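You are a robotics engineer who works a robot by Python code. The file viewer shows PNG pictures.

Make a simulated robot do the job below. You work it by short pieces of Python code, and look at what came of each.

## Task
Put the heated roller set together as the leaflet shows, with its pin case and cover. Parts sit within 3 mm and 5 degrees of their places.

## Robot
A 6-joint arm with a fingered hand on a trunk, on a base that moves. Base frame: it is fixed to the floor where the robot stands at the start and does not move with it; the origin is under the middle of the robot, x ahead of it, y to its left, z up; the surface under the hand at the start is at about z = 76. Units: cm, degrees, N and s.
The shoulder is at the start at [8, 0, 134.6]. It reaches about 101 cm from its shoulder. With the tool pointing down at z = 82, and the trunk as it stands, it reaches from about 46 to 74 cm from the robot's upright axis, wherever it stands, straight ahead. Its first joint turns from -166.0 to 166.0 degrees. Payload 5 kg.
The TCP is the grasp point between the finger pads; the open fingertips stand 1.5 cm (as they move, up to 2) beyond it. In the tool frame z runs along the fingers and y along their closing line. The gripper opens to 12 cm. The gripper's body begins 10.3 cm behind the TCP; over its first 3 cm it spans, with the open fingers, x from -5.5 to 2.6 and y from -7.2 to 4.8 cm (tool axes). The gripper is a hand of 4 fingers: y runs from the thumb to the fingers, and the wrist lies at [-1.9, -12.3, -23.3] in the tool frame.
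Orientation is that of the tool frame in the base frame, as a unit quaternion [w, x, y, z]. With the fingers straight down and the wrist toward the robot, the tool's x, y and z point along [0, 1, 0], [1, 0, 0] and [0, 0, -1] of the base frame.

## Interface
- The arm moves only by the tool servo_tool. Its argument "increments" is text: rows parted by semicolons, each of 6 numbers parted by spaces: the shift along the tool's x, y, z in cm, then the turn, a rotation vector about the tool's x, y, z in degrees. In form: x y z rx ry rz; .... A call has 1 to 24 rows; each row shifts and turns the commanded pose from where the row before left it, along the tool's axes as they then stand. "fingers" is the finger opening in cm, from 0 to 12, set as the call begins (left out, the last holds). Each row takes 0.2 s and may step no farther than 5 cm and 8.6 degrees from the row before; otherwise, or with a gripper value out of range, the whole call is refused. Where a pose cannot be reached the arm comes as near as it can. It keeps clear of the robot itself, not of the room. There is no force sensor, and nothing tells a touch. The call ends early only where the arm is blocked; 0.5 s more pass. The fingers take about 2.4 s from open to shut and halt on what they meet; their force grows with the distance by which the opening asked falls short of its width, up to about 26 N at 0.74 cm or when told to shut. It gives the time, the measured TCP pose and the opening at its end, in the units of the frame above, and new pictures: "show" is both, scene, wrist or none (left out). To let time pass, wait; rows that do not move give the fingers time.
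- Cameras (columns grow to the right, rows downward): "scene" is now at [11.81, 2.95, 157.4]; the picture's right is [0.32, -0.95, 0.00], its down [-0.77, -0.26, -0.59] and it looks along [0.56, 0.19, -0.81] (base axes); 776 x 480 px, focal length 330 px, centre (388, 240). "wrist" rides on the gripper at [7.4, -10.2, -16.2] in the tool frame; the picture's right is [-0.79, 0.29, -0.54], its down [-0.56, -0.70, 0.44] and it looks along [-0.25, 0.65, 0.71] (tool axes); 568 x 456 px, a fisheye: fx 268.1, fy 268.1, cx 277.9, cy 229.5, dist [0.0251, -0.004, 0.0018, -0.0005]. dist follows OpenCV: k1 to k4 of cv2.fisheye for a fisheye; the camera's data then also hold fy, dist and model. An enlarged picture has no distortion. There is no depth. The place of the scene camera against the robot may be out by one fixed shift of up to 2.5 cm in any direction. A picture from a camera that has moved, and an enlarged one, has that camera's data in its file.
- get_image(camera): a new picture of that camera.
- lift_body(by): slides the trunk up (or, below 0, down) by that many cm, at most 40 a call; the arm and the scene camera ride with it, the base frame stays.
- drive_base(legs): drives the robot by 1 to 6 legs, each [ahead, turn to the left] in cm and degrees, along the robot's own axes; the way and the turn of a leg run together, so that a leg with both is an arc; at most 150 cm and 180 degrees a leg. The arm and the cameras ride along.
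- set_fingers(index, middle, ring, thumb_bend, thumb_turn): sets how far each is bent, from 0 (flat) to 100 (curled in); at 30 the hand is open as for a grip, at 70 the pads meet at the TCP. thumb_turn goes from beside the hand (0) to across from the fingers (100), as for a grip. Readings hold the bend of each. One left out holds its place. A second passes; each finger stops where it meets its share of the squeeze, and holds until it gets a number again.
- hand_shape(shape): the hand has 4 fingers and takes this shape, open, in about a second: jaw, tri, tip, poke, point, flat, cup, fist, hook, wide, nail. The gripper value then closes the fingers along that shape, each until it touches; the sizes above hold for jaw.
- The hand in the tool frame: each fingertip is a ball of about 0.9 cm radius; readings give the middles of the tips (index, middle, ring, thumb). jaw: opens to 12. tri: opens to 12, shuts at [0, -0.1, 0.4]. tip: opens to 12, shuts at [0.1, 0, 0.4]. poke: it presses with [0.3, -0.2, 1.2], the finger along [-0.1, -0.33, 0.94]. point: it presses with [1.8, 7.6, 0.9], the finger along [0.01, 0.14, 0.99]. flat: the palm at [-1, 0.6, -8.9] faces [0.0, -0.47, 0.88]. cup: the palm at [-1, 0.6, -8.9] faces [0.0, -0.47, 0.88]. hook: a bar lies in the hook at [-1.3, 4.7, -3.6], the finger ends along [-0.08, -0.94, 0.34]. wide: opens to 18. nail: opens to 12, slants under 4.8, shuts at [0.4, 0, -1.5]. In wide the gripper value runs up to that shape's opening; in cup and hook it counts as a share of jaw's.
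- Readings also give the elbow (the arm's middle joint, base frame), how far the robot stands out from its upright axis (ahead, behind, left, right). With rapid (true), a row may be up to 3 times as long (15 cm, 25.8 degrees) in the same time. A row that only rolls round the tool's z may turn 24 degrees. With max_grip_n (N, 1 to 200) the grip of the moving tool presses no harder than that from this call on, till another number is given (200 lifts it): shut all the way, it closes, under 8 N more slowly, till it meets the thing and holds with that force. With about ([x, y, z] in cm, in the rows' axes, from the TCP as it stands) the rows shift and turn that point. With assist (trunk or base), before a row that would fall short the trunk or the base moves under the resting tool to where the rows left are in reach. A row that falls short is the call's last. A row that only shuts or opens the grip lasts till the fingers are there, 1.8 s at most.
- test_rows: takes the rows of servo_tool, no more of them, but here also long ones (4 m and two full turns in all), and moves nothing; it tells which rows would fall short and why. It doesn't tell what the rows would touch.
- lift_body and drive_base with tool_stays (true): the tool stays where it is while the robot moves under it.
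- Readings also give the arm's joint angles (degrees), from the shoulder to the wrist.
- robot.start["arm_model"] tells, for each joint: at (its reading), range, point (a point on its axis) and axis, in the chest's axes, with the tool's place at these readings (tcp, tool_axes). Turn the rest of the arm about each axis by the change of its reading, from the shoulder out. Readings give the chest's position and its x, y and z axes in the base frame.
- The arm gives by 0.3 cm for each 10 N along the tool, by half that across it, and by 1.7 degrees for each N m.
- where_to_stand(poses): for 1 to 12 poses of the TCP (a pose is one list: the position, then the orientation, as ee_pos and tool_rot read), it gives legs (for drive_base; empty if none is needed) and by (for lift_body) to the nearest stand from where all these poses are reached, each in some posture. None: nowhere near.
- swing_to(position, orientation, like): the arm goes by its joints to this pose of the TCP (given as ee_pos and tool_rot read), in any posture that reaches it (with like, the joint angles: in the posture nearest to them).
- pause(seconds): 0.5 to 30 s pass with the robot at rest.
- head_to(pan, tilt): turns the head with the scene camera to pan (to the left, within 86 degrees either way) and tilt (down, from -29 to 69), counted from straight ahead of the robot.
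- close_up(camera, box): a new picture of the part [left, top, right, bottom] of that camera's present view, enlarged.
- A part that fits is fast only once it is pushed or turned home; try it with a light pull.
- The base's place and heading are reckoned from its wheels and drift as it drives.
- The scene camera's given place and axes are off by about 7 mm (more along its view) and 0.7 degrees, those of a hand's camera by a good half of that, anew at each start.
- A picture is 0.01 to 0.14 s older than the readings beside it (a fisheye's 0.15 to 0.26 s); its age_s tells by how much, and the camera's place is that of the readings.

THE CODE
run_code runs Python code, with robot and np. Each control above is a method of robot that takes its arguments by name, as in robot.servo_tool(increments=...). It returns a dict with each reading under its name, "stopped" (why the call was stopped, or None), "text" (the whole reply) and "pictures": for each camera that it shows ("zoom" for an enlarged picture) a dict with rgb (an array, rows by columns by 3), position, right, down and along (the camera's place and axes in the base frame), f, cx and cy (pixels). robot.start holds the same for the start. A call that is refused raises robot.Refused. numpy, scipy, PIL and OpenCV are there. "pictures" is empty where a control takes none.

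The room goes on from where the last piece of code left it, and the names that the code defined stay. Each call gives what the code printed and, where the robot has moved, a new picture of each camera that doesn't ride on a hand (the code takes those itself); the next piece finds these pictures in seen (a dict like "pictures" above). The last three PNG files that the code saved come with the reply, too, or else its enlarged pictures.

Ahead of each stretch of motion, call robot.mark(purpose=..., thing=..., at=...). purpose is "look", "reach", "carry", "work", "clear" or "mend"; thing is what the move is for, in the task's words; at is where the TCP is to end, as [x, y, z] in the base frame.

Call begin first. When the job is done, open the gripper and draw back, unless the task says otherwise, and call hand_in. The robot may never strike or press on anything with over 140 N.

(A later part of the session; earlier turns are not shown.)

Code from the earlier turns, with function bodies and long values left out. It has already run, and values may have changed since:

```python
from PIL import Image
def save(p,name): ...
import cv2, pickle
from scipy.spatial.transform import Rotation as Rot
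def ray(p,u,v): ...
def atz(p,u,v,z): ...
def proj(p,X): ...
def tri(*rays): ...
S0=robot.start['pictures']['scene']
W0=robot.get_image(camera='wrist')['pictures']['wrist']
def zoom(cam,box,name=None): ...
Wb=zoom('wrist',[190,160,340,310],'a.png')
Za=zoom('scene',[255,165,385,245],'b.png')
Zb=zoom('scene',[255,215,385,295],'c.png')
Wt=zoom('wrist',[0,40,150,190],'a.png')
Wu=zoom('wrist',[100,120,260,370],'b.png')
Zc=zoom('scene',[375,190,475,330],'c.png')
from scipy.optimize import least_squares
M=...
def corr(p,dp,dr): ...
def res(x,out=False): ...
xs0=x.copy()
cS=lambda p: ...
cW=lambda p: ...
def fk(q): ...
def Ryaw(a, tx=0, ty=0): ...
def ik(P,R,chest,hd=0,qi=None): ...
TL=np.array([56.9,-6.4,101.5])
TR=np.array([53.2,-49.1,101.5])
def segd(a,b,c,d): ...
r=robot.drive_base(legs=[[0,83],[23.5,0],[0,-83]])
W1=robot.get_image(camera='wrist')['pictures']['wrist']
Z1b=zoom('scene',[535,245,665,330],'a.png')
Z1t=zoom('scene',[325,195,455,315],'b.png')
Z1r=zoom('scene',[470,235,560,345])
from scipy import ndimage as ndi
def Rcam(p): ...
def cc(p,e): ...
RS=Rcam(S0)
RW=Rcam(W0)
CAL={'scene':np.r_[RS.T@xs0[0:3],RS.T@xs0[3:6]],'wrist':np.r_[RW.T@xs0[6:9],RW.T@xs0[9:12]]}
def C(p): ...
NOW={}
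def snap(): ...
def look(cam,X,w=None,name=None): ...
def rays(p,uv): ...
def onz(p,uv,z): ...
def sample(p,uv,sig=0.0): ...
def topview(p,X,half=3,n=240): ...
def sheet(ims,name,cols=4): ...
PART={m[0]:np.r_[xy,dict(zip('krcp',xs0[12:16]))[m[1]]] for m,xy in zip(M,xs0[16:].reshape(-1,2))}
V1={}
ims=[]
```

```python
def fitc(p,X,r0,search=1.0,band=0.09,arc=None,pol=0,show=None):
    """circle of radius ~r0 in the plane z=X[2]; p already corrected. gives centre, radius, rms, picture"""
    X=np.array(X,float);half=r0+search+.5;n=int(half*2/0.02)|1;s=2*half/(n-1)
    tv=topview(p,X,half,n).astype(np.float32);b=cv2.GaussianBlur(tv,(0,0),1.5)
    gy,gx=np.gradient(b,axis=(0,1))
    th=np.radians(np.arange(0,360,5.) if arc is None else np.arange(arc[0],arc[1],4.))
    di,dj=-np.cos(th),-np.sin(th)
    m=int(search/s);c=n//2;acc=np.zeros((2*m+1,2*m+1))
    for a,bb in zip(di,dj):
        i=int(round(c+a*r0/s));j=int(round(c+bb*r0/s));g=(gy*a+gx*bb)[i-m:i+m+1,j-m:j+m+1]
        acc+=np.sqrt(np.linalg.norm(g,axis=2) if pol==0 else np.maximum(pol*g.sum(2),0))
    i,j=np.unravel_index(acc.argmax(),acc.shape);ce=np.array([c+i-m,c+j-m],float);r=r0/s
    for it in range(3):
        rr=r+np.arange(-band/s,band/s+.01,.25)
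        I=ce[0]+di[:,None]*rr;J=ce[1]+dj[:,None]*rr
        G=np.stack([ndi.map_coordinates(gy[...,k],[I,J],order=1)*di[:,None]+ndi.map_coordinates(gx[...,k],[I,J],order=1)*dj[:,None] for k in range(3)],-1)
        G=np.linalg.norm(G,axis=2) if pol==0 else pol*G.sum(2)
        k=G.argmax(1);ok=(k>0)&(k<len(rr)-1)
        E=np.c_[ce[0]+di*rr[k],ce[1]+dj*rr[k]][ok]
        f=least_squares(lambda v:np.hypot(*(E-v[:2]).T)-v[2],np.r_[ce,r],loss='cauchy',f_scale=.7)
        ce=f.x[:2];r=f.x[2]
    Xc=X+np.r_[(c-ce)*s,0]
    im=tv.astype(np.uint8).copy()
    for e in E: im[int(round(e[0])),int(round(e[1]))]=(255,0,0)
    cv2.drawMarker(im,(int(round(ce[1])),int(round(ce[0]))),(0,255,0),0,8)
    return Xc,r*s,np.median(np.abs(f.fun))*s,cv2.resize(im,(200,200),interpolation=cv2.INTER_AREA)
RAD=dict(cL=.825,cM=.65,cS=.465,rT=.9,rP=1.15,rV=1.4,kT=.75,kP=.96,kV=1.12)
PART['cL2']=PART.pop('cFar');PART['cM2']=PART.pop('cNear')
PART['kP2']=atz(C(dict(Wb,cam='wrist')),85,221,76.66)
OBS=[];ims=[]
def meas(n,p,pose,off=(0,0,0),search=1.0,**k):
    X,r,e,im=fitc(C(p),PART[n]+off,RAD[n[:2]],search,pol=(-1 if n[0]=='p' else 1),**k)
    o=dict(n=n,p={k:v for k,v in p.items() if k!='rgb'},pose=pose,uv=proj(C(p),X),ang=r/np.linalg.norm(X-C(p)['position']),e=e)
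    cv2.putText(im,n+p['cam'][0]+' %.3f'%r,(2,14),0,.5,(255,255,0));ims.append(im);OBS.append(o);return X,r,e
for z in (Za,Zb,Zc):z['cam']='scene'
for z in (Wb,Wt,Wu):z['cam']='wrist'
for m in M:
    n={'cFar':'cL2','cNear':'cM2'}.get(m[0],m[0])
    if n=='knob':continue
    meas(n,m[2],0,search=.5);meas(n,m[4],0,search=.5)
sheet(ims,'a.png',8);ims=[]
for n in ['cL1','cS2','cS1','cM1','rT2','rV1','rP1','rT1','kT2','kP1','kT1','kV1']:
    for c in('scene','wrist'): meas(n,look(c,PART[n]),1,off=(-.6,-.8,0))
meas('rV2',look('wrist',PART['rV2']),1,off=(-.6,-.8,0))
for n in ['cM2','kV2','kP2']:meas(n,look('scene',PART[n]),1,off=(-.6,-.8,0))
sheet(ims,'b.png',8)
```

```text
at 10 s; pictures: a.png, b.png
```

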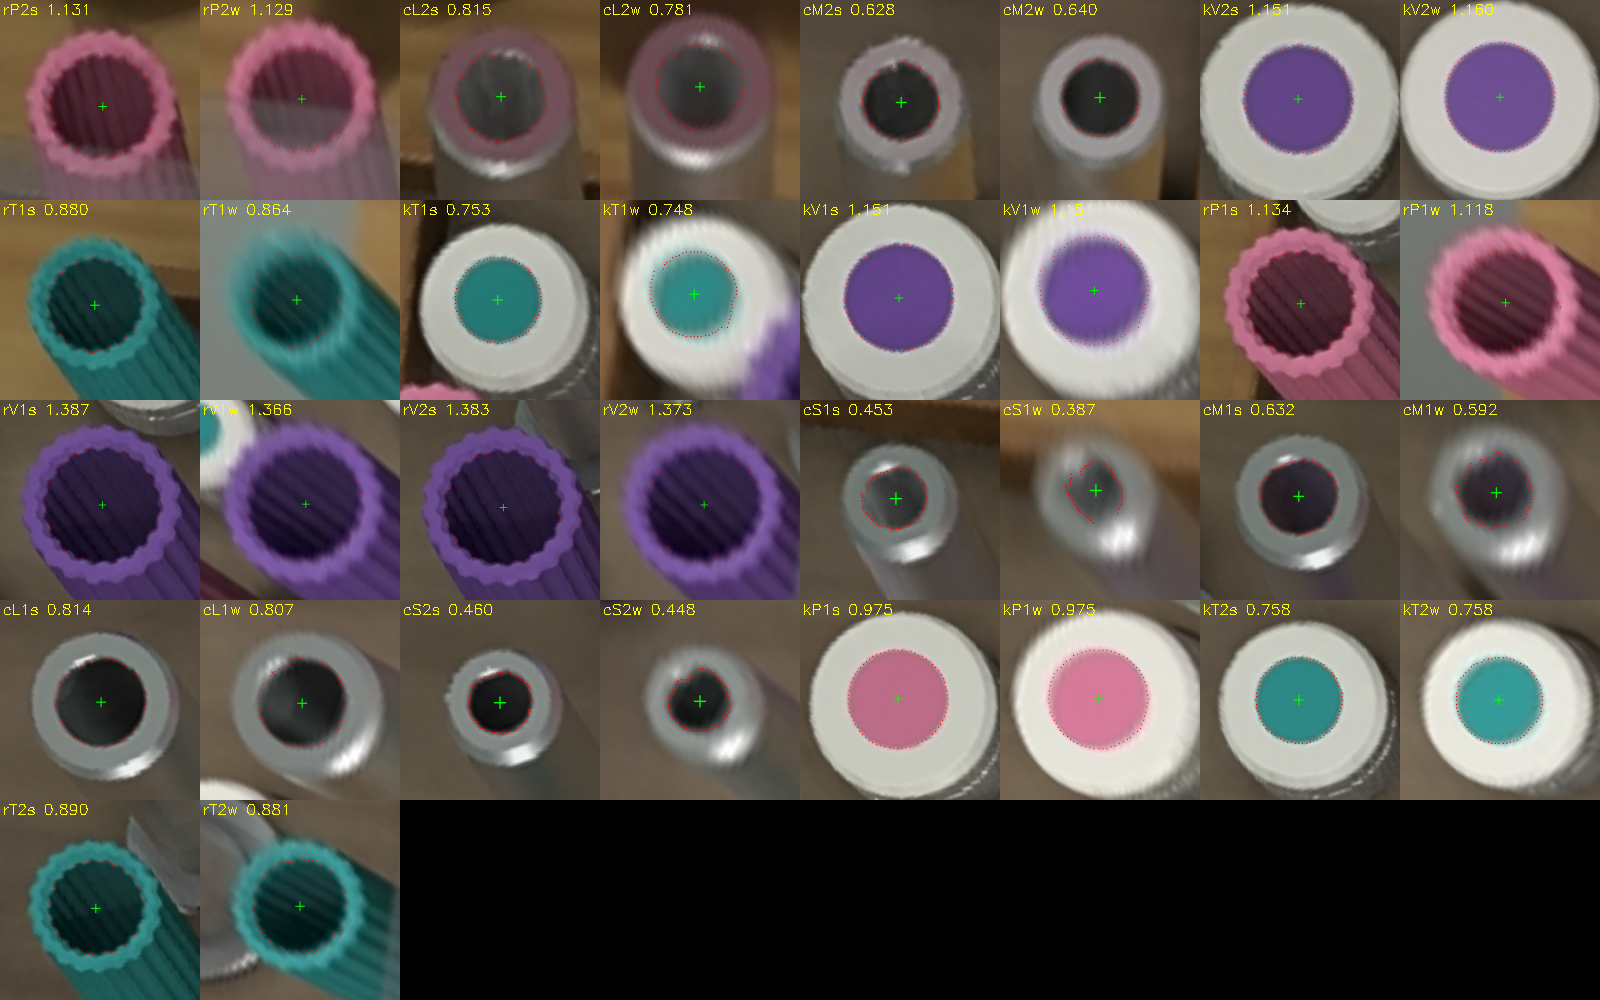

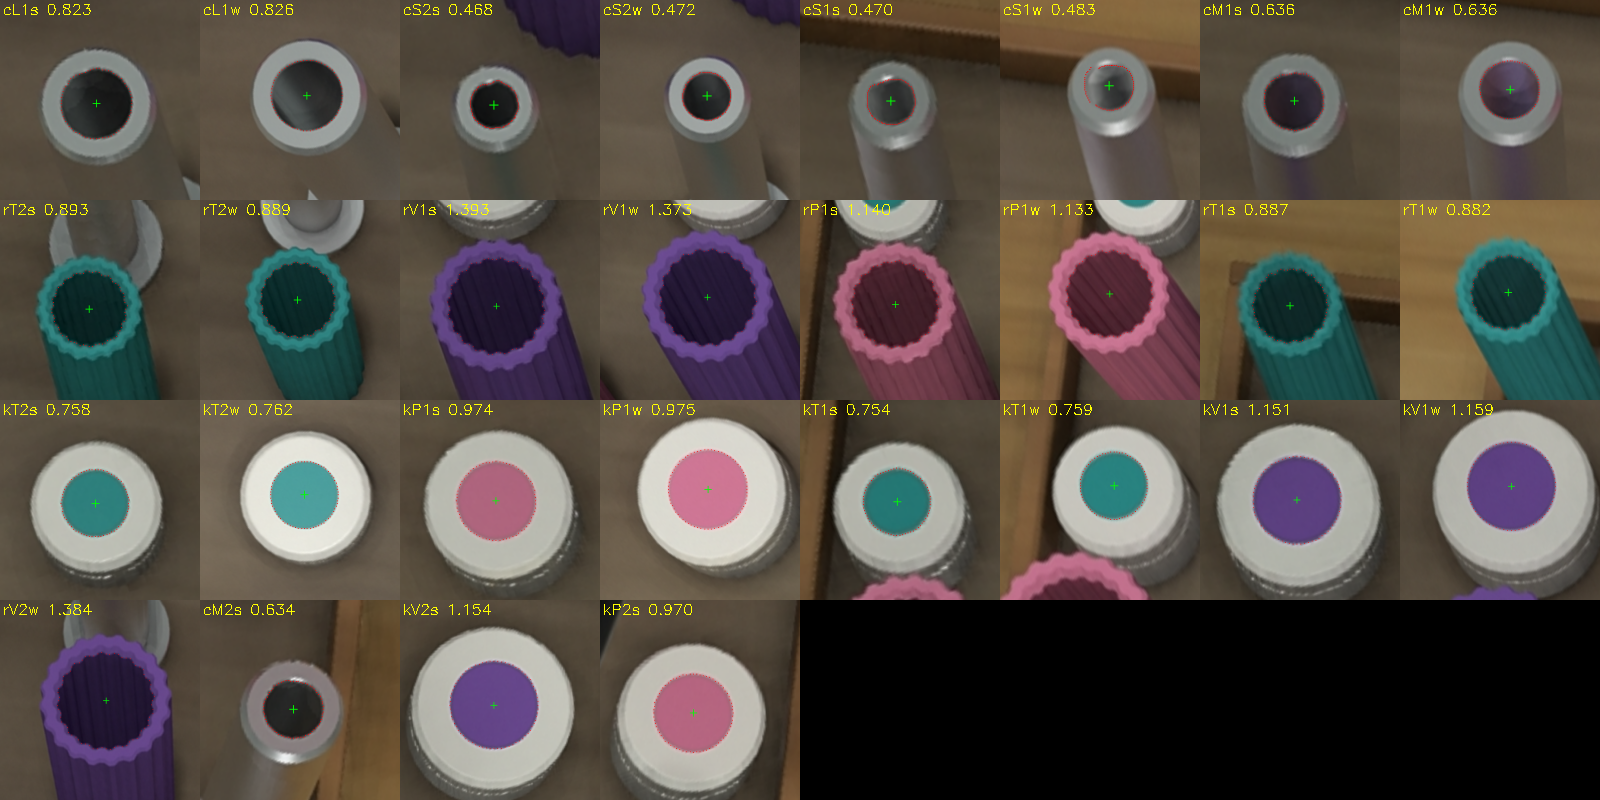

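```python
def bundle(verbose=True):
    names=sorted({o['n'] for o in OBS});cls=sorted({n[0] for n in names});typ=sorted({n[:2] for n in names})
    poses=sorted({o['pose'] for o in OBS if o['p']['cam']=='wrist'})
    sposes=sorted({o['pose'] for o in OBS if o['p']['cam']=='scene'})
    i1=15;i2=i1+len(cls);i3=i2+2*len(names);i4=i3+6*len(poses);i5=i4+len(typ)
    def f(x):
        r=[];Ro=Rot.from_euler('z',x[14],degrees=True).as_matrix()
        for o in OBS:
            n=o['n'].split('@')[0];k=names.index(o['n']);X=np.r_[x[i2+2*k:i2+2*k+2],x[i1+cls.index(n[0])]]
            if o['pose']==0: X=Ro@X+np.r_[x[12:14],0]
            if o['p']['cam']=='scene':
                j=sposes.index(o['pose']);e=x[0:6]+x[i5+6*j:i5+6*j+6]
            else:
                j=poses.index(o['pose']);e=x[6:12]+x[i3+6*j:i3+6*j+6]
            p=cc(o['p'],e);dist=np.linalg.norm(X-p['position'])
            sg=o.get('sg',0.015 if n[0]=='k' else 0.03)*(3 if o['pose']==0 and o['p']['cam']=='wrist' and X[1]>30 else 1)
            r+=list((proj(p,X)-o['uv'])*((X-p['position'])@p['along'])/p['f']/sg)
            if n[0]=='k' and not(o['pose']==0 and o['p']['cam']=='wrist' and X[1]>30): r.append((o['ang']*dist-x[i4+typ.index(n[:2])])/0.004)
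        r+=list(x[0:3]/1.5)+list(x[3:6]/.5)+list(x[6:9]/.3)+list(x[9:12]/.3)+list(x[12:15]/1.)
        r+=list((x[i3:i4].reshape(-1,6)/[.08,.08,.08,.1,.1,.1]).ravel())+list((x[i5:].reshape(-1,6)/[.03,.03,.03,.03,.03,.03]).ravel())
        r+=list((x[i4:i5]-1)/10)
        return np.array(r)
    x0=np.r_[CAL['scene'],CAL['wrist'],0,0,0,[np.mean([PART[n][2] for n in names if n[0]==c]) for c in cls],np.concatenate([PART[n][:2] for n in names]),np.zeros(6*len(poses)),np.ones(len(typ)),np.zeros(6*len(sposes))]
    s=least_squares(f,x0,loss='soft_l1',f_scale=2.);x=s.x
    sd=np.sqrt(np.diag(np.linalg.pinv(s.jac.T@s.jac)))
    CAL['scene']=x[:6].copy();CAL['wrist']=x[6:12].copy()
    for k,n in enumerate(names):PART[n]=np.r_[x[i2+2*k:i2+2*k+2],x[i1+cls.index(n[0])]]
    global ODO,NOISE;ODO=x[12:15];NOISE={p:x[i3+6*j:i3+6*j+6] for j,p in enumerate(poses)}
    if verbose:
        print('rms',np.sqrt((s.fun**2).mean()).round(2),'max',np.abs(s.fun).max().round(1))
        print('scene',x[:6],'+-',sd[:6]);print('wrist',x[6:12],'+-',sd[6:12]);print('odo',ODO)
        print('heights',dict(zip(cls,x[i1:i2].round(2))),sd[i1:i2]);print('noise\n',x[i3:i4].reshape(-1,6))
        for k,n in enumerate(names):print(n,PART[n],sd[i2+2*k:i2+2*k+2])
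bundle()
robot.mark(purpose='reach',thing='a medium core of the heated roller set',at=[59,7.6,81])
r=robot.hand_shape(shape='tri');print(r['text'])
snap();save(NOW['wrist'],'a.png')
```

```text
Traceback (most recent call last):
  File "code14", line 35, in <module>
    bundle()
    ~~~~~~^^
  File "code14", line 25, in bundle
    s=least_squares(f,x0,loss='soft_l1',f_scale=2.);x=s.x
ValueError: could not broadcast input array from shape (187,) into shape (188,)
at 10 s; pictures: none, as the robot has not moved
```

```python
def bundle(verbose=True):
    names=sorted({o['n'] for o in OBS});cls=sorted({n[0] for n in names});typ=sorted({n[:2] for n in names})
    poses=sorted({o['pose'] for o in OBS if o['p']['cam']=='wrist'})
    sposes=sorted({o['pose'] for o in OBS if o['p']['cam']=='scene'})
    i1=15;i2=i1+len(cls);i3=i2+2*len(names);i4=i3+6*len(poses);i5=i4+len(typ)
    for o in OBS:
        if 'R' not in o:o['R']=Rcam(o['p'])
    Rc=np.array([o['R'] for o in OBS]);Pc=np.array([o['p']['position'] for o in OBS])
    xn=np.array([[(o['uv'][0]-o['p']['cx'])/o['p']['f'],(o['uv'][1]-o['p']['cy'])/o['p']['f']] for o in OBS])
    ni=np.array([names.index(o['n']) for o in OBS]);ci=np.array([cls.index(o['n'][0]) for o in OBS]);ti=np.array([typ.index(o['n'][:2]) for o in OBS])
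    isw=np.array([o['p']['cam']=='wrist' for o in OBS]);p0=np.array([o['pose']==0 for o in OBS])
    off=np.array([i3+6*poses.index(o['pose']) if w else i5+6*sposes.index(o['pose']) for o,w in zip(OBS,isw)])[:,None]+np.arange(6)
    cof=np.where(isw,6,0)[:,None]+np.arange(6)
    bad=p0&isw&np.array([PART[o['n']][1]>30 for o in OBS]);isk=np.array([o['n'][0]=='k' for o in OBS])
    sg=np.array([o.get('sg',0.015 if o['n'][0]=='k' else 0.03) for o in OBS])*np.where(bad,3,1);ang=np.array([o['ang'] for o in OBS])
    def f(x):
        X=np.c_[x[i2:i3].reshape(-1,2)[ni],x[i1:i2][ci]]
        X[p0]=X[p0]@Rot.from_euler('z',x[14],degrees=True).as_matrix().T+np.r_[x[12:14],0]
        e=x[cof]+x[off]
        Y=np.einsum('nji,nj->ni',Rc,X-Pc)-e[:,:3];Y=Rot.from_rotvec(np.radians(e[:,3:])).inv().apply(Y)
        r1=((Y[:,:2]-xn*Y[:,2:])/sg[:,None]).ravel()
        r2=((ang*np.linalg.norm(Y,axis=1)-x[i4:i5][ti])/0.004)[isk&~bad]
        return np.r_[r1,r2,x[0:3]/1.5,x[3:6]/.5,x[6:9]/.3,x[9:12]/.3,x[12:15]/1.,(x[i3:i4].reshape(-1,6)/NS).ravel(),x[i5:]/.03,(x[i4:i5]-1)/10]
    x0=np.r_[CAL['scene'],CAL['wrist'],0,0,0,[np.mean([PART[n][2] for n in names if n[0]==c]) for c in cls],np.concatenate([PART[n][:2] for n in names]),np.zeros(6*len(poses)),np.ones(len(typ)),np.zeros(6*len(sposes))]
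    x0=least_squares(f,x0,x_scale='jac').x
    s=least_squares(f,x0,loss='soft_l1',f_scale=2.,x_scale='jac');x=s.x
    sd=np.sqrt(np.diag(np.linalg.pinv(s.jac.T@s.jac)))
    CAL['scene']=x[:6].copy();CAL['wrist']=x[6:12].copy()
    for k,n in enumerate(names):PART[n]=np.r_[x[i2+2*k:i2+2*k+2],x[i1+cls.index(n[0])]]
    global ODO,NOISE;ODO=x[12:15];NOISE={p:x[i3+6*j:i3+6*j+6] for j,p in enumerate(poses)}
    rr=np.abs(s.fun[:2*len(OBS)]).reshape(-1,2).max(1)
    print('rms',np.sqrt((s.fun**2).mean()).round(2),'worst',[(OBS[k]['n'],OBS[k]['p']['cam'][0],OBS[k]['pose'],rr[k].round(1)) for k in np.argsort(-rr)[:3]])
    print('heights',dict(zip(cls,x[i1:i2].round(2).tolist())),sd[i1:i2])
    if verbose:
        print('scene',x[:6],'+-',sd[:6]);print('wrist',x[6:12],'+-',sd[6:12]);print('odo',ODO)
        print('noise\n',x[i3:i4].reshape(-1,6))
        for k,n in enumerate(names):print(n,PART[n],sd[i2+2*k:i2+2*k+2])
NS=np.array([.08,.08,.08,.1,.1,.1])
bundle()
robot.mark(purpose='reach',thing='a medium core of the heated roller set',at=[59,7.6,81])
r=robot.hand_shape(shape='tri');print(r['text'])
snap();save(NOW['wrist'],'a.png')
```

```text
rms 0.36 worst [('cS1', 'w', 0, np.float64(0.5)), ('kV2', 's', 0, np.float64(0.5)), ('kT1', 'w', 1, np.float64(0.4))]
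heights {'c': 82.31, 'k': 76.77, 'r': 81.26} [0.9  1.04 0.93]
scene [-0.57  0.6   1.13  0.06 -0.56 -0.41] +- [0.36 0.34 1.34 0.13 0.18 0.23]
wrist [ 0.05 -0.01 -0.03 -0.03  0.11  0.17] +- [0.3  0.29 0.3  0.18 0.17 0.21]
odo [0.79 0.47 0.2 ]
noise
 [[ 0.01 -0.01  0.06 -0.11  0.16  0.11]
 [-0.    0.01 -0.06  0.1  -0.14 -0.08]]
cL1 [58.69 42.74 82.31] [0.52 0.43]
cL2 [75.17  8.4  82.31] [0.9 0.7]
cM1 [73.58 34.96 82.31] [0.86 0.35]
cM2 [58.73  7.59 82.31] [0.53 0.7 ]
cS1 [76.1  40.3  82.31] [0.92 0.41]
cS2 [60.35 36.05 82.31] [0.55 0.34]
kP1 [58.45 50.97 76.77] [0.52 0.59]
kP2 [67.68  7.12 76.77] [0.73 0.72]
kT1 [73.71 52.37 76.77] [0.87 0.64]
kT2 [50.12 37.33 76.77] [0.37 0.34]
kV1 [76.03 45.68 76.77] [0.92 0.5 ]
kV2 [52.98 10.14 76.77] [0.42 0.64]
rP1 [67.12 50.63 81.26] [0.71 0.59]
rP2 [78.01 18.44 81.26] [0.97 0.49]
rT1 [79.31 50.38 81.26] [1.  0.6]
rT2 [55.71 35.83 81.26] [0.45 0.33]
rV1 [67.88 44.32 81.26] [0.72 0.46]
rV2 [67.37 34.86 81.26] [0.71 0.34]
time_s: 11.0
ee_pos: [54.0, 24.63, 97.3]
tool_rot: [0.0, 0.707, 0.707, 0.0]
gripper_width: 11.85
shape: tri
bend: [31.0, 30.0, 94.0, 30.0, 97.0]
fingertips: [[1.13, 6.76, 0.4], [-1.12, 6.93, 0.48], [-3.36, -0.91, -6.36], [0.0, -7.01, 0.19]]
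joint angles: [0.7, 7.3, 0.0, 138.6, 0.4, -108.8, -0.4]
elbow: [19.81, 22.9, 94.48]
trunk travel left (down, up): [-62.5, 21.5]
robot x, y, heading: [2.42, 23.23, -0.1]
stands out: [60.8, 29.6, 33.8, 33.8]
chest position: [2.47, 23.12, 134.59]
chest axes: [[1.0, 0.0003, 0.0], [-0.0003, 1.0, 0.0], [0.0, 0.0, 1.0]]
head pan, tilt: [18.5, 53.9]
at 11 s; pictures: scene, a.png
```

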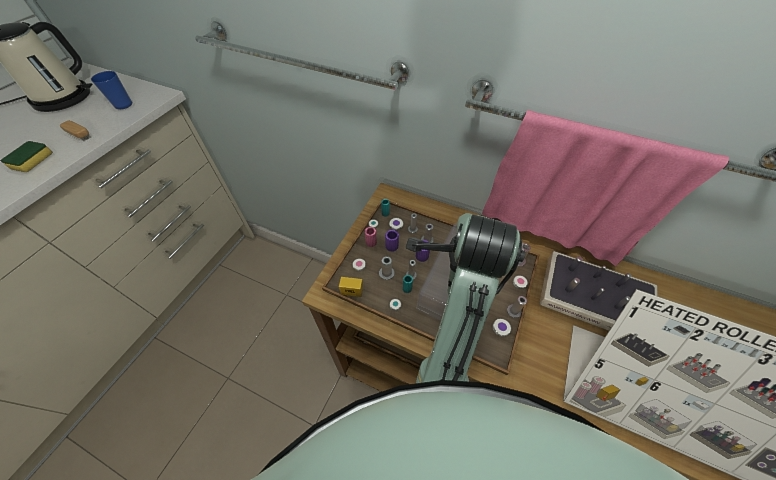

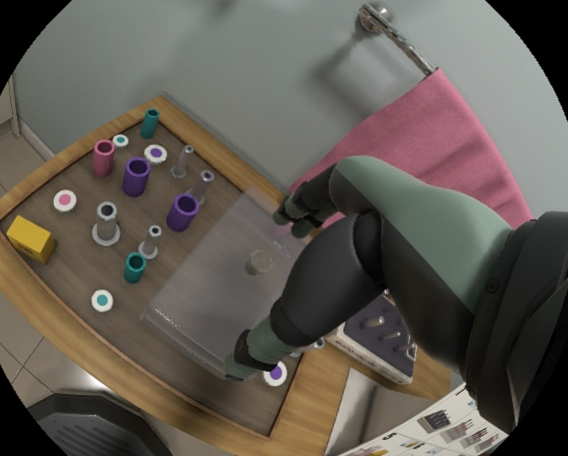

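```python
from scipy.spatial.transform import Slerp
def q2R(q): return Rot.from_quat([q[1],q[2],q[3],q[0]]).as_matrix()
def R2q(R): q=Rot.from_matrix(R).as_quat();return [q[3],q[0],q[1],q[2]]
ST=dict(P=np.array([54.05,24.65,97.35]),R=Ryaw(0),r=r,n=1)
def plan(wps,v=4.2,w=7.5,rad=4.,vend=None):
    P=[ST['P']]+[np.array(p,float) for p,_ in wps];Rs=[ST['R']]+[R for _,R in wps]
    n=len(P)-1;sl=Slerp(np.arange(n+1),Rot.from_matrix(Rs));L=[max(np.linalg.norm(P[i+1]-P[i]),1e-6) for i in range(n)]
    U=[];X=[]
    cut=[0]+[min(rad,L[i-1]*(.5 if i>1 else .7),L[i]*(.5 if i<n-1 else .7)) for i in range(1,n)]+[0]
    for i in range(n):
        for t in np.linspace(cut[i]/L[i],1-cut[i+1]/L[i],40): U.append(i+t);X.append(P[i]+t*(P[i+1]-P[i]))
        if i<n-1:
            a=1-cut[i+1]/L[i];b=cut[i+1]/L[i+1];A=P[i]+a*(P[i+1]-P[i]);B=P[i+1]+b*(P[i+2]-P[i+1])
            for t in np.linspace(0,1,20)[1:-1]:U.append((1-t)**2*(i+a)+2*t*(1-t)*(i+1)+t*t*(i+1+b));X.append((1-t)**2*A+2*t*(1-t)*P[i+1]+t*t*B)
    U=np.clip(U,0,n);X=np.array(X);Rr=sl(U)
    ds=np.maximum(np.linalg.norm(np.diff(X,axis=0),axis=1)/v,np.degrees((Rr[:-1].inv()*Rr[1:]).magnitude())/w)+1e-9
    S=np.r_[0,np.cumsum(ds)];tot=S[-1]
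    for N in range(1,200):
        k=np.arange(N);st=np.minimum(1,np.minimum(.4+.35*k,.25+.3*(N-1-k))) if tot>.6 else np.ones(N)
        if st.sum()>=tot:break
    s=np.cumsum(st)/st.sum()*tot
    return [(np.array([np.interp(a,S,X[:,j]) for j in range(3)]),sl(np.clip(np.interp(a,S,U),0,n)).as_matrix()) for a in s]
def torows(ps,P,R):
    rows=[]
    for p,r in ps:
        rows.append(np.r_[R.T@(p-P),np.degrees(Rot.from_matrix(R.T@r).as_rotvec())]);P,R=p,r
    return '; '.join(' '.join('%.4f'%a for a in row) for row in rows)
def report(r):
    ST['r']=r;ST['n']+=1
    e=np.array(r['ee_pos'])-ST['P'];a=np.degrees(Rot.from_matrix(q2R(r['tool_rot'])@ST['R'].T).as_rotvec())
    print('t',r['time_s'],'at',np.array(r['ee_pos']),'err',e,a,'w',r['gripper_width'],'chest z',r['chest position'][2],'STOP '+str(r['stopped']) if r['stopped'] else '')
def go(wps,fingers=None,force=None,hold=0,**k):
    ps=plan(wps,**k);ps+= [ps[-1]]*hold
    while ps:
        part,ps=ps[:24],ps[24:];kw={}
        if fingers is not None:kw['fingers']=fingers
        if force is not None:kw['max_grip_n']=force
        r=robot.servo_tool(increments=torows(part,ST['P'],ST['R']),**kw)
        ST['P'],ST['R']=part[-1];report(r);fingers=None
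        if r['stopped'] or np.linalg.norm(np.array(r['ee_pos'])-ST['P'])>1.5:
            print(r['text']);raise RuntimeError('stopped')
    return r
def check(wps,**k):
    ps=plan(wps,**k);ch=np.array(ST['r']['chest position']);q=ST['r']['joint angles'];me=0;ml=99;ms=0
    for p,R in ps:
        q1,e,pts=ik(p,R,ch,qi=q);ms=max(ms,np.abs(q1-q).max());q=q1;me=max(me,e);ml=min(ml,segd(pts[3],pts[5],TL,TR))
    print('rows',len(ps),'ik err %.2f leaflet %.1f maxstep %.0f'%(me,ml,ms),q.round(0))
TL=TL-[.7,.5,0];TR=TR-[.7,.5,0]
wp=[([57,14,94.5],Ryaw(50))]
check(wp);go(wp,fingers=6)
snap();save(NOW['wrist'],'a.png');print(ST['r']['fingertips'])
```

```text
rows 9 ik err 0.00 leaflet 34.2 maxstep 5 [   1.   11.    0.  127.  -28. -109.   32.]
t 13.2 at [57.01 14.09 94.49] err [ 0.01  0.09 -0.01] [ 0.22  0.08 -0.12] w 5.94 chest z 134.59 
[[1.04, 3.92, 0.45], [-1.1, 3.92, 0.55], [-3.26, -0.77, -6.62], [0.01, -3.92, 0.45]]
at 13 s; pictures: scene, a.png
```

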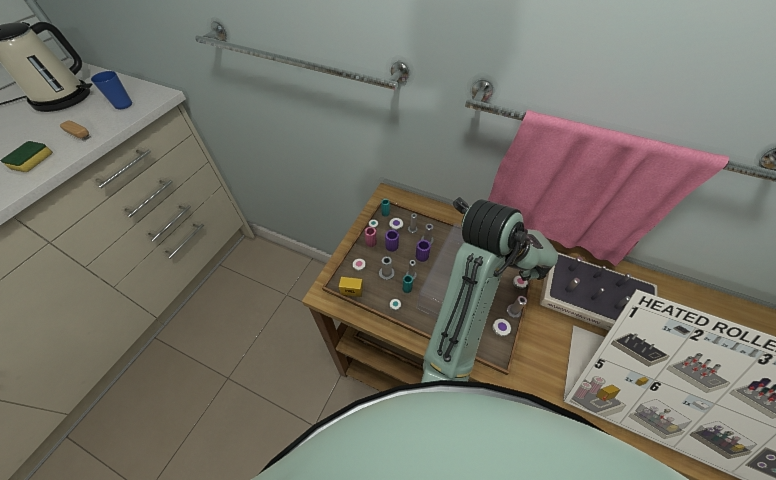

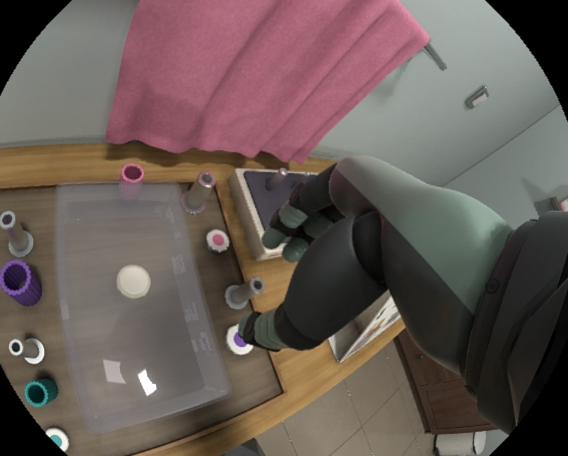

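```python
ims=[]
for n in ['rP2','cL2','kP2','cM2','cM1','rV2','rT2','cS2']:
    meas(n,look('wrist',PART[n],w=70),ST['n'],search=.8)
for n in ['rV2','cM2','kV2','kT2','kP1','kV1','kT1']: meas(n,look('scene',PART[n]),ST['n'],search=.5)
sheet(ims,'a.png',8)
bundle()
print('towel',tri(ray(C(NOW['scene']),483,213),ray(C(NOW['wrist']),107,137)),tri(ray(C(NOW['scene']),614,267),ray(C(NOW['wrist']),303,162)),tri(ray(C(NOW['scene']),727,159),ray(C(NOW['wrist']),429,40)))
```

```text
rms 0.38 worst [('cS1', 'w', 0, np.float64(0.6)), ('cM2', 'w', 2, np.float64(0.6)), ('cL2', 'w', 2, np.float64(0.5))]
heights {'c': 82.41, 'k': 76.88, 'r': 81.36} [0.56 0.63 0.57]
scene [-0.64  0.8   1.14  0.06 -0.5  -0.31] +- [0.33 0.26 0.8  0.1  0.17 0.22]
wrist [-0.    0.17 -0.18 -0.08  0.1   0.18] +- [0.25 0.21 0.25 0.17 0.15 0.2 ]
odo [0.83 0.39 0.2 ]
noise
 [[ 0.01 -0.    0.06 -0.13  0.2   0.18]
 [ 0.01  0.01 -0.07  0.08 -0.1  -0.03]
 [-0.02 -0.   -0.01  0.03 -0.05 -0.1 ]]
cL1 [58.41 42.65 82.41] [0.28 0.39]
cL2 [74.75  8.37 82.41] [0.48 0.25]
cM1 [73.24 34.87 82.41] [0.46 0.31]
cM2 [58.37  7.62 82.41] [0.25 0.22]
cS1 [75.77 40.19 82.41] [0.5  0.38]
cS2 [60.05 35.98 82.41] [0.28 0.3 ]
kP1 [58.19 50.87 76.88] [0.29 0.51]
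kP2 [67.3   7.13 76.88] [0.37 0.24]
kT1 [73.41 52.24 76.88] [0.49 0.54]
kT2 [49.85 37.28 76.88] [0.18 0.31]
kV1 [75.7  45.55 76.88] [0.51 0.45]
kV2 [52.65 10.17 76.88] [0.19 0.19]
rP1 [66.84 50.51 81.36] [0.4  0.51]
rP2 [77.63 18.39 81.36] [0.52 0.2 ]
rT1 [78.99 50.23 81.36] [0.56 0.52]
rT2 [55.43 35.77 81.36] [0.23 0.3 ]
rV1 [67.58 44.21 81.36] [0.39 0.42]
rV2 [67.06 34.78 81.36] [0.37 0.3 ]
towel (array([82.14, 21.41, 83.65]), [0.08943421161491903, 0.08943421161493438]) (array([ 77.32, -14.8 ,  81.31]), [0.5521494097585724, 0.5521494097585488]) (array([ 79.46, -16.84, 115.18]), [0.4889194104201941, 0.4889194104202195])
at 13 s; pictures: a.png
```

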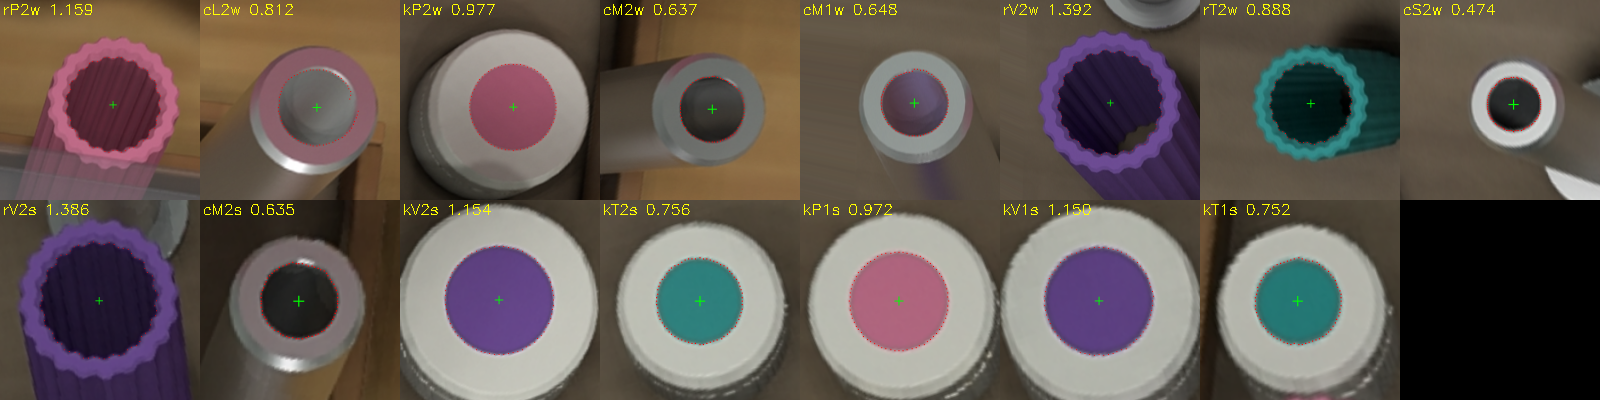

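```python
wp=[([58.37,7.62,86.5],Ryaw(73))]
check(wp);go(wp,fingers=5)
snap();save(NOW['wrist'],'a.png');print(ST['r']['fingertips'])
z=look('scene',[60,5,85],w=200,name='b.png')
```

```text
rows 6 ik err 0.00 leaflet 27.2 maxstep 6 [   6.   11.    0.  110.  -35. -103.   54.]
t 14.7 at [58.37  7.41 86.56] err [ 0.   -0.21  0.06] [ 0.19  0.26 -0.2 ] w 4.99 chest z 134.59 
[[1.09, 3.44, 0.51], [-1.14, 3.54, 0.53], [-3.25, -0.93, -6.45], [-0.01, -3.4, 0.27]]
at 15 s; pictures: scene, a.png, b.png
```

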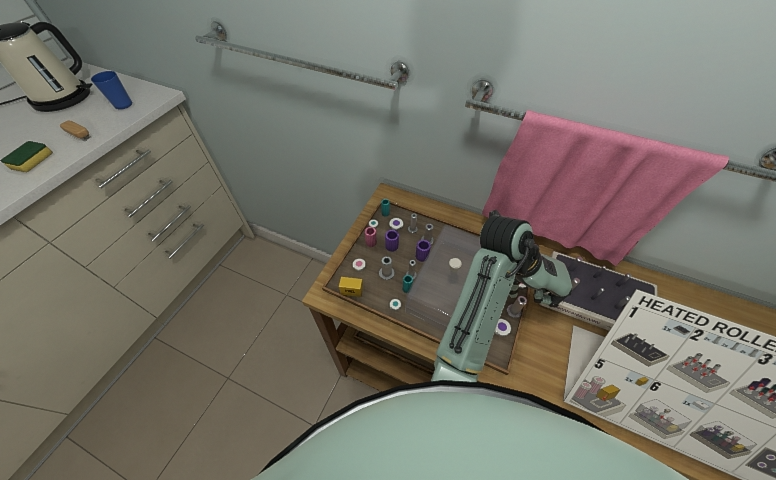

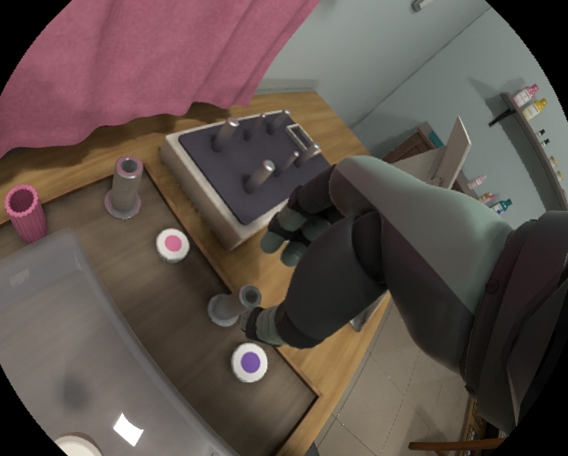

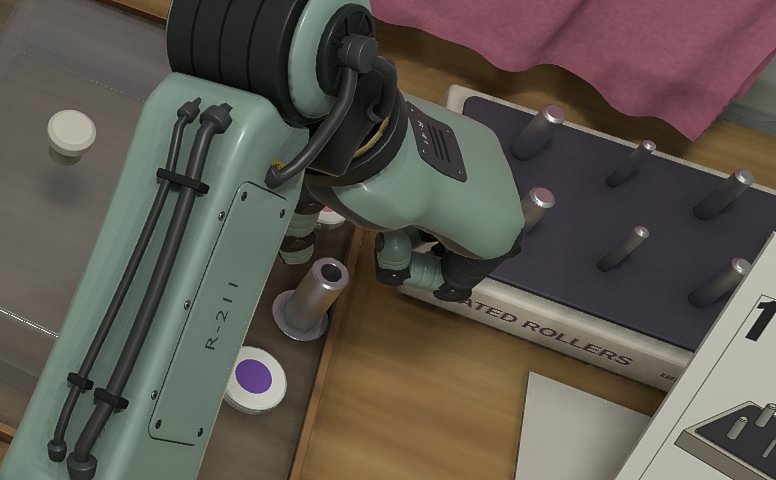

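```python
ims=[]
for n in ['rP2','cL2','kP2','cM2','kV2']:
    meas(n,look('wrist',PART[n],w=80),ST['n'],search=.8)
for n in ['cM2']: meas(n,look('scene',PART[n]),ST['n'],search=.5)
bundle()
Wp=look('wrist',[70.5,-11,82],w=130,name='b.png');Sp=look('scene',[70.5,-11,82])
POSTS=['pLB','pLF','pSB','pSF','pMB','pMF']
for n,uv in dict(pLB=(272,77),pLF=(255,198),pSB=(410,124),pSF=(400,248),pMB=(549,168),pMF=(545,298)).items():
    PART[n]=atz(C(Z1b),*uv,83.5)
for n in POSTS:
    V1[n,'w']=look('wrist',PART[n],w=50);ims.append(topview(C(V1[n,'w']),PART[n],1.5,200))
for n in POSTS:ims.append(topview(C(Z1b),PART[n],1.5,200))
sheet(ims,'a.png',6)
```

```text
rms 0.42 worst [('cS1', 'w', 0, np.float64(0.6)), ('cL2', 'w', 0, np.float64(0.6)), ('cL2', 'w', 3, np.float64(0.6))]
heights {'c': 82.21, 'k': 76.65, 'r': 81.16} [0.39 0.42 0.4 ]
scene [-0.78  0.81  0.82  0.06 -0.46 -0.23] +- [0.25 0.25 0.51 0.09 0.17 0.21]
wrist [-0.06  0.16 -0.21 -0.08  0.1   0.19] +- [0.22 0.18 0.24 0.16 0.15 0.2 ]
odo [0.9  0.52 0.21]
noise
 [[ 0.    0.    0.06 -0.17  0.22  0.24]
 [-0.    0.01 -0.08  0.04 -0.08  0.03]
 [ 0.    0.    0.03 -0.01 -0.01 -0.04]
 [-0.01 -0.   -0.03  0.11 -0.06 -0.17]]
cL1 [58.48 42.77 82.21] [0.2  0.26]
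cL2 [74.85  8.24 82.21] [0.27 0.17]
cM1 [73.38 34.91 82.21] [0.28 0.23]
cM2 [58.38  7.52 82.21] [0.15 0.13]
cS1 [75.93 40.27 82.21] [0.3  0.27]
cS2 [60.11 36.05 82.21] [0.19 0.21]
kP1 [58.27 51.04 76.65] [0.23 0.32]
kP2 [67.36  7.02 76.65] [0.21 0.15]
kT1 [73.59 52.39 76.65] [0.32 0.35]
kT2 [49.86 37.37 76.65] [0.15 0.21]
kV1 [75.88 45.66 76.65] [0.32 0.31]
kV2 [52.63 10.1  76.65] [0.12 0.11]
rP1 [66.97 50.66 81.16] [0.27 0.33]
rP2 [77.76 18.31 81.16] [0.3  0.18]
rT1 [79.2  50.37 81.16] [0.35 0.35]
rT2 [55.47 35.85 81.16] [0.16 0.2 ]
rV1 [67.7  44.33 81.16] [0.26 0.28]
rV2 [67.16 34.84 81.16] [0.23 0.22]
at 15 s; pictures: b.png, a.png
```

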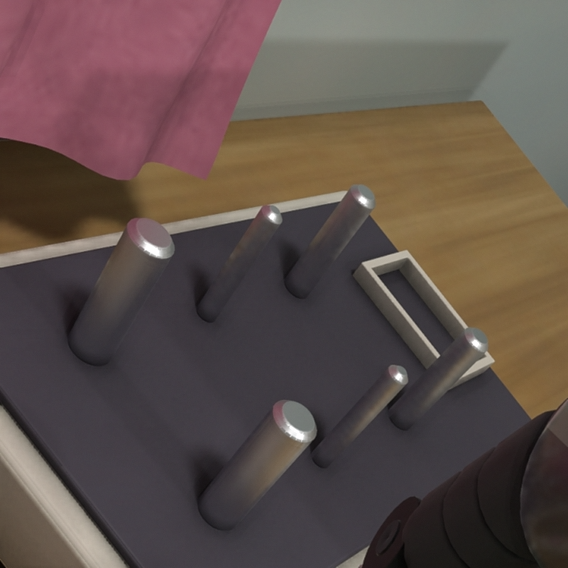

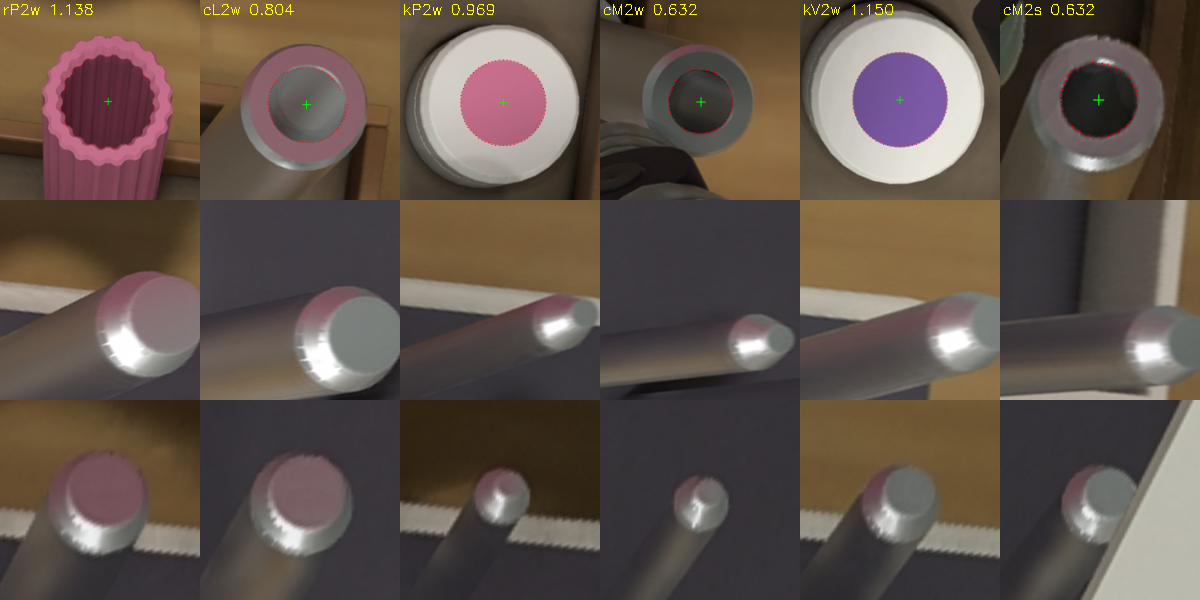

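```python
RAD.update(pL=.57,pM=.38,pS=.21)
def addobs(n,p,pose,X,sg=.04):
    OBS.append(dict(n=n,p={k:v for k,v in p.items() if k!='rgb'},pose=pose,uv=proj(C(p),X),ang=0,e=0,sg=sg))
for n,a,b in zip(POSTS,[(163,111),(163,134),(185,114),(179,139),(195,119),(190,142)],[(104,93),(105,92),(107,92),(106,92),(111,91),(112,90)]):
    addobs(n,V1[n,'w'],ST['n'],PART[n]+[(99.5-a[1])*.01508,(99.5-a[0])*.01508,0]);addobs(n,Z1b,1,PART[n]+[(99.5-b[1])*.01508,(99.5-b[0])*.01508,0])
bundle(False)
for n in POSTS+['cM2']:print(n,PART[n])
def draw(p,segs,name=None,col=(0,255,0)):
    im=p['rgb'].astype(np.uint8).copy()
    for S in segs:
        uv=np.atleast_2d(proj(C(p),np.array(S)));cv2.polylines(im,[np.round(uv*16).astype(np.int32)],False,col,1,cv2.LINE_AA,4)
    if name:Image.fromarray(im).save(name)
    return im
def circ(X,r,z=None):
    t=np.linspace(0,2*np.pi,48);return np.c_[X[0]+r*np.cos(t),X[1]+r*np.sin(t),np.full(48,X[2] if z is None else z)]
PR=dict(L=.77,M=.58,S=.41)
draw(Wp,[circ(PART[n],PR[n[1]],78.8) for n in POSTS]+[circ(PART[n],RAD[n[:2]]) for n in POSTS],'a.png')
Wc=look('wrist',PART['cM2']-[0,0,3],w=100)
draw(Wc,[circ(PART['cM2'],1.075,PART['cM2'][2]-.15),circ(PART['cM2'],1.85,75.8)],'b.png')
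draw(Z1b,[circ(PART[n],PR[n[1]],78.8) for n in POSTS]+[circ(PART[n],RAD[n[:2]]) for n in POSTS],'c.png')
```

```text
rms 0.42 worst [('pMF', 'w', 3, np.float64(1.0)), ('pLB', 's', 1, np.float64(0.9)), ('pMF', 's', 1, np.float64(0.9))]
heights {'c': 82.23, 'k': 76.66, 'p': 84.52, 'r': 81.17} [0.39 0.42 0.38 0.4 ]
pLB [73.79 -4.82 84.52]
pLF [66.86 -4.14 84.52]
pSB [ 73.13 -10.73  84.52]
pSF [ 66.26 -10.05  84.52]
pMB [ 72.66 -16.47  84.52]
pMF [ 65.72 -15.79  84.52]
cM2 [58.36  7.52 82.23]
at 15 s; pictures: a.png, b.png, c.png
```

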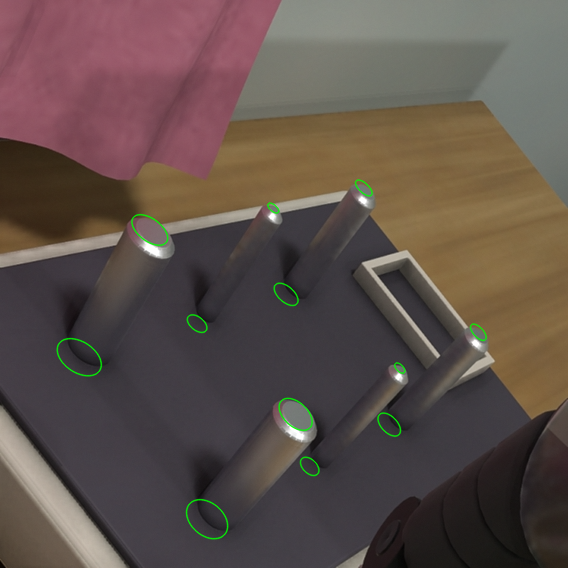

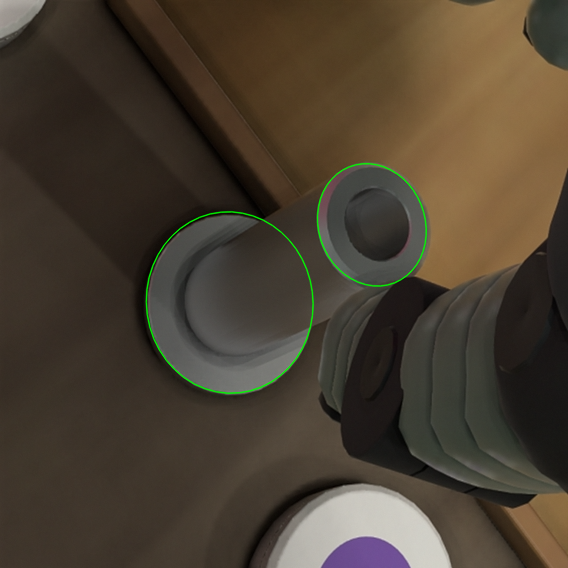

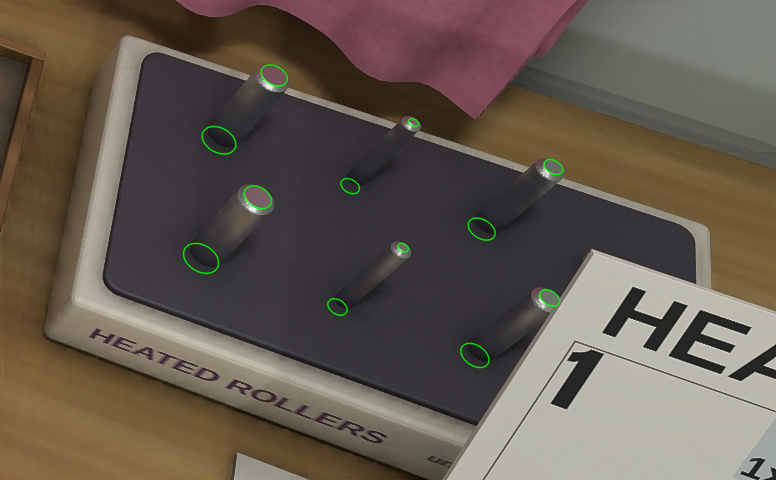

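```python
LOG={}
def logpose(): LOG[ST['n']]=(ST['P'].copy(),ST['R'].copy(),np.array(ST['r']['ee_pos']),q2R(ST['r']['tool_rot']))
logpose();LOG[2]=(np.array([57,14,94.5]),Ryaw(50),None,None)
def grip(w,force=None):
    kw={} if force is None else dict(max_grip_n=force)
    r=robot.servo_tool(increments='0 0 0 0 0 0',fingers=w,**kw);report(r);print('tips',r['fingertips']);return r
R=Ryaw(73);P=PART['cM2']-.17*R[:,1];P[2]=81.4
robot.mark(purpose='reach',thing='a medium core of the heated roller set',at=list(P))
go([(P,R)],fingers=4,v=3);logpose()
snap();ims=[]
for n in ['cL2','kP2','cM2','kV2']:
    try:meas(n,look('wrist',PART[n],w=90),ST['n'],search=.5)
    except Exception as e:print(n,e)
sheet(ims,'a.png',6)
z=look('wrist',P,w=130,name='b.png');z=look('scene',P,name='c.png');print(ST['r']['fingertips'])
```

```text
t 15.9 at [58.2   7.61 81.53] err [-0.11 -0.07  0.13] [ 0.08  0.24 -0.2 ] w 3.88 chest z 134.59 
[[1.1, 2.88, 0.5], [-1.12, 2.9, 0.46], [-3.25, -0.82, -6.51], [0.03, -3.0, 0.39]]
at 16 s; pictures: scene, a.png, b.png, c.png
```

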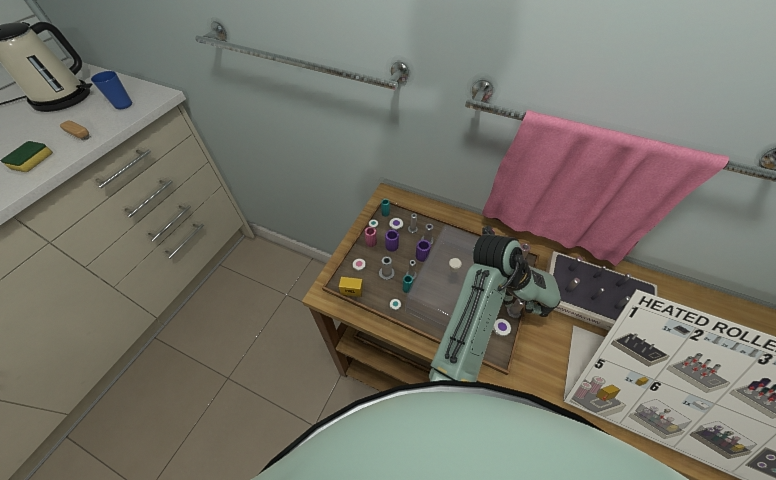

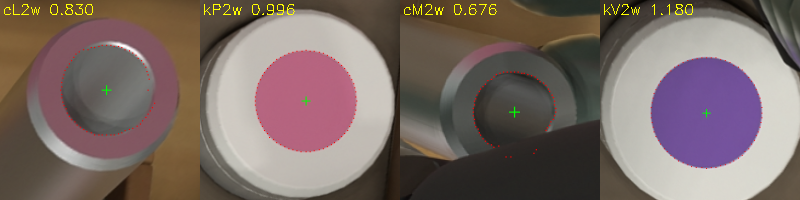

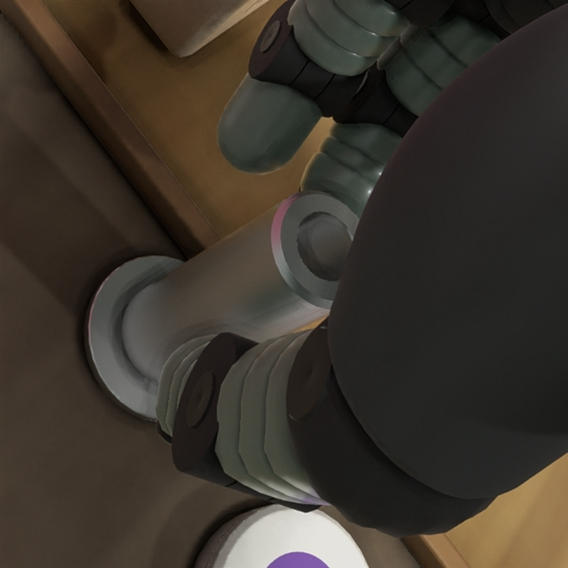

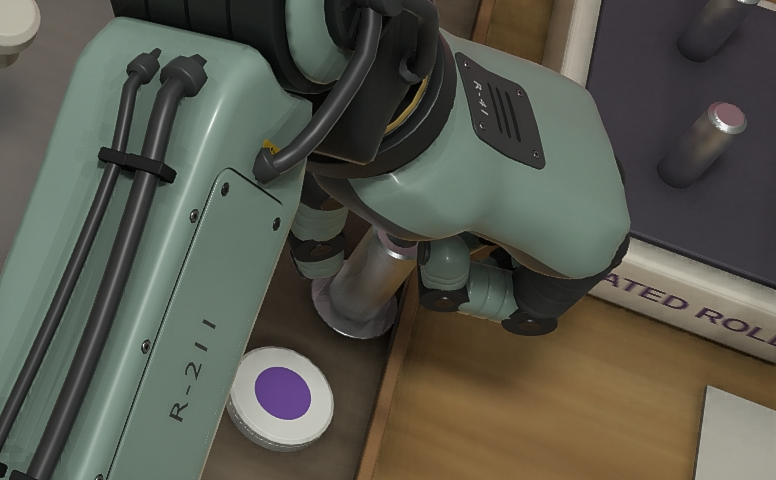

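```python
r=ST['r'];Rm=q2R(r['tool_rot']);Pm=np.array(r['ee_pos'])
print(Rm.T@(NOW['wrist']['position']-Pm),NOW['wrist']['age_s'],z['age_s'])
for o in OBS[-4:]:print(o['n'],o['p']['position'],o['p']['f'],o['p']['cx'],o['p']['cy'],o['p']['age_s'],o['ang'],onz(C(o['p']),o['uv'],PART[o['n']][2]),PART[o['n']])
OBS.pop(-2)
for o in OBS:
    if o['n'] in('kV2','kP2') and o['p']['cam']=='wrist':
        d=np.linalg.norm(PART[o['n']]-C(o['p'])['position']);print(o['n'],o['pose'],o['p']['position'],o['p']['f'],d.round(2),(o['ang']*d).round(4))
ims=[]
for w in (60,90,130,200):
    zz=look('wrist',PART['kV2'],w=w);X,rr,e,im=fitc(C(zz),PART['kV2'],1.15,.5,pol=1);print(w,zz['f'],X,rr,e)
```

```text
[  7.4  -10.14 -16.26] 0.184 0.037
cL2 [62.42 19.43 97.79] 1025.9 956.2 788.8 0.184 0.03576477482139592 [[75.02  8.12 82.23]] [74.84  8.24 82.23]
kP2 [62.42 19.43 97.79] 1461.8 832.0 348.3 0.184 0.03943090030698137 [[67.33  6.89 76.66]] [67.35  7.01 76.66]
cM2 [62.42 19.43 97.79] 1611.3 264.0 -15.5 0.184 0.03314922797770947 [[58.16  7.28 82.23]] [58.36  7.52 82.23]
kV2 [62.42 19.43 97.79] 1314.1 301.0 -416.7 0.184 0.04650305442798147 [[52.35  9.96 76.66]] [52.62 10.09 76.66]
kV2 0 [ 41.5    8.96 113.69] 478.3 38.81 1.1497
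kP2 2 [ 56.09  26.53 110.81] 2032.5 41.12 0.98
kP2 3 [ 62.61  19.24 102.78] 1585.7 29.41 0.977
kV2 3 [ 62.61  19.24 102.78] 1420.1 29.53 1.1603
kP2 4 [62.42 19.43 97.79] 1461.8 25.2 0.9937
kV2 4 [62.42 19.43 97.79] 1314.1 25.21 1.1724
60 2005.3 [52.34  9.96 76.66] 1.1828441748205922 0.003999084959331684
90 1314.1 [52.35  9.96 76.66] 1.1792380107143003 0.0038932170257779102
130 882.2 [52.34  9.96 76.66] 1.1807198817345907 0.00043764591731015054
200 528.8 [52.35  9.96 76.66] 1.1772528936278934 0.002513667650546824
at 16 s; pictures: 134_zoom.png, 135_zoom.png, 136_zoom.png
```

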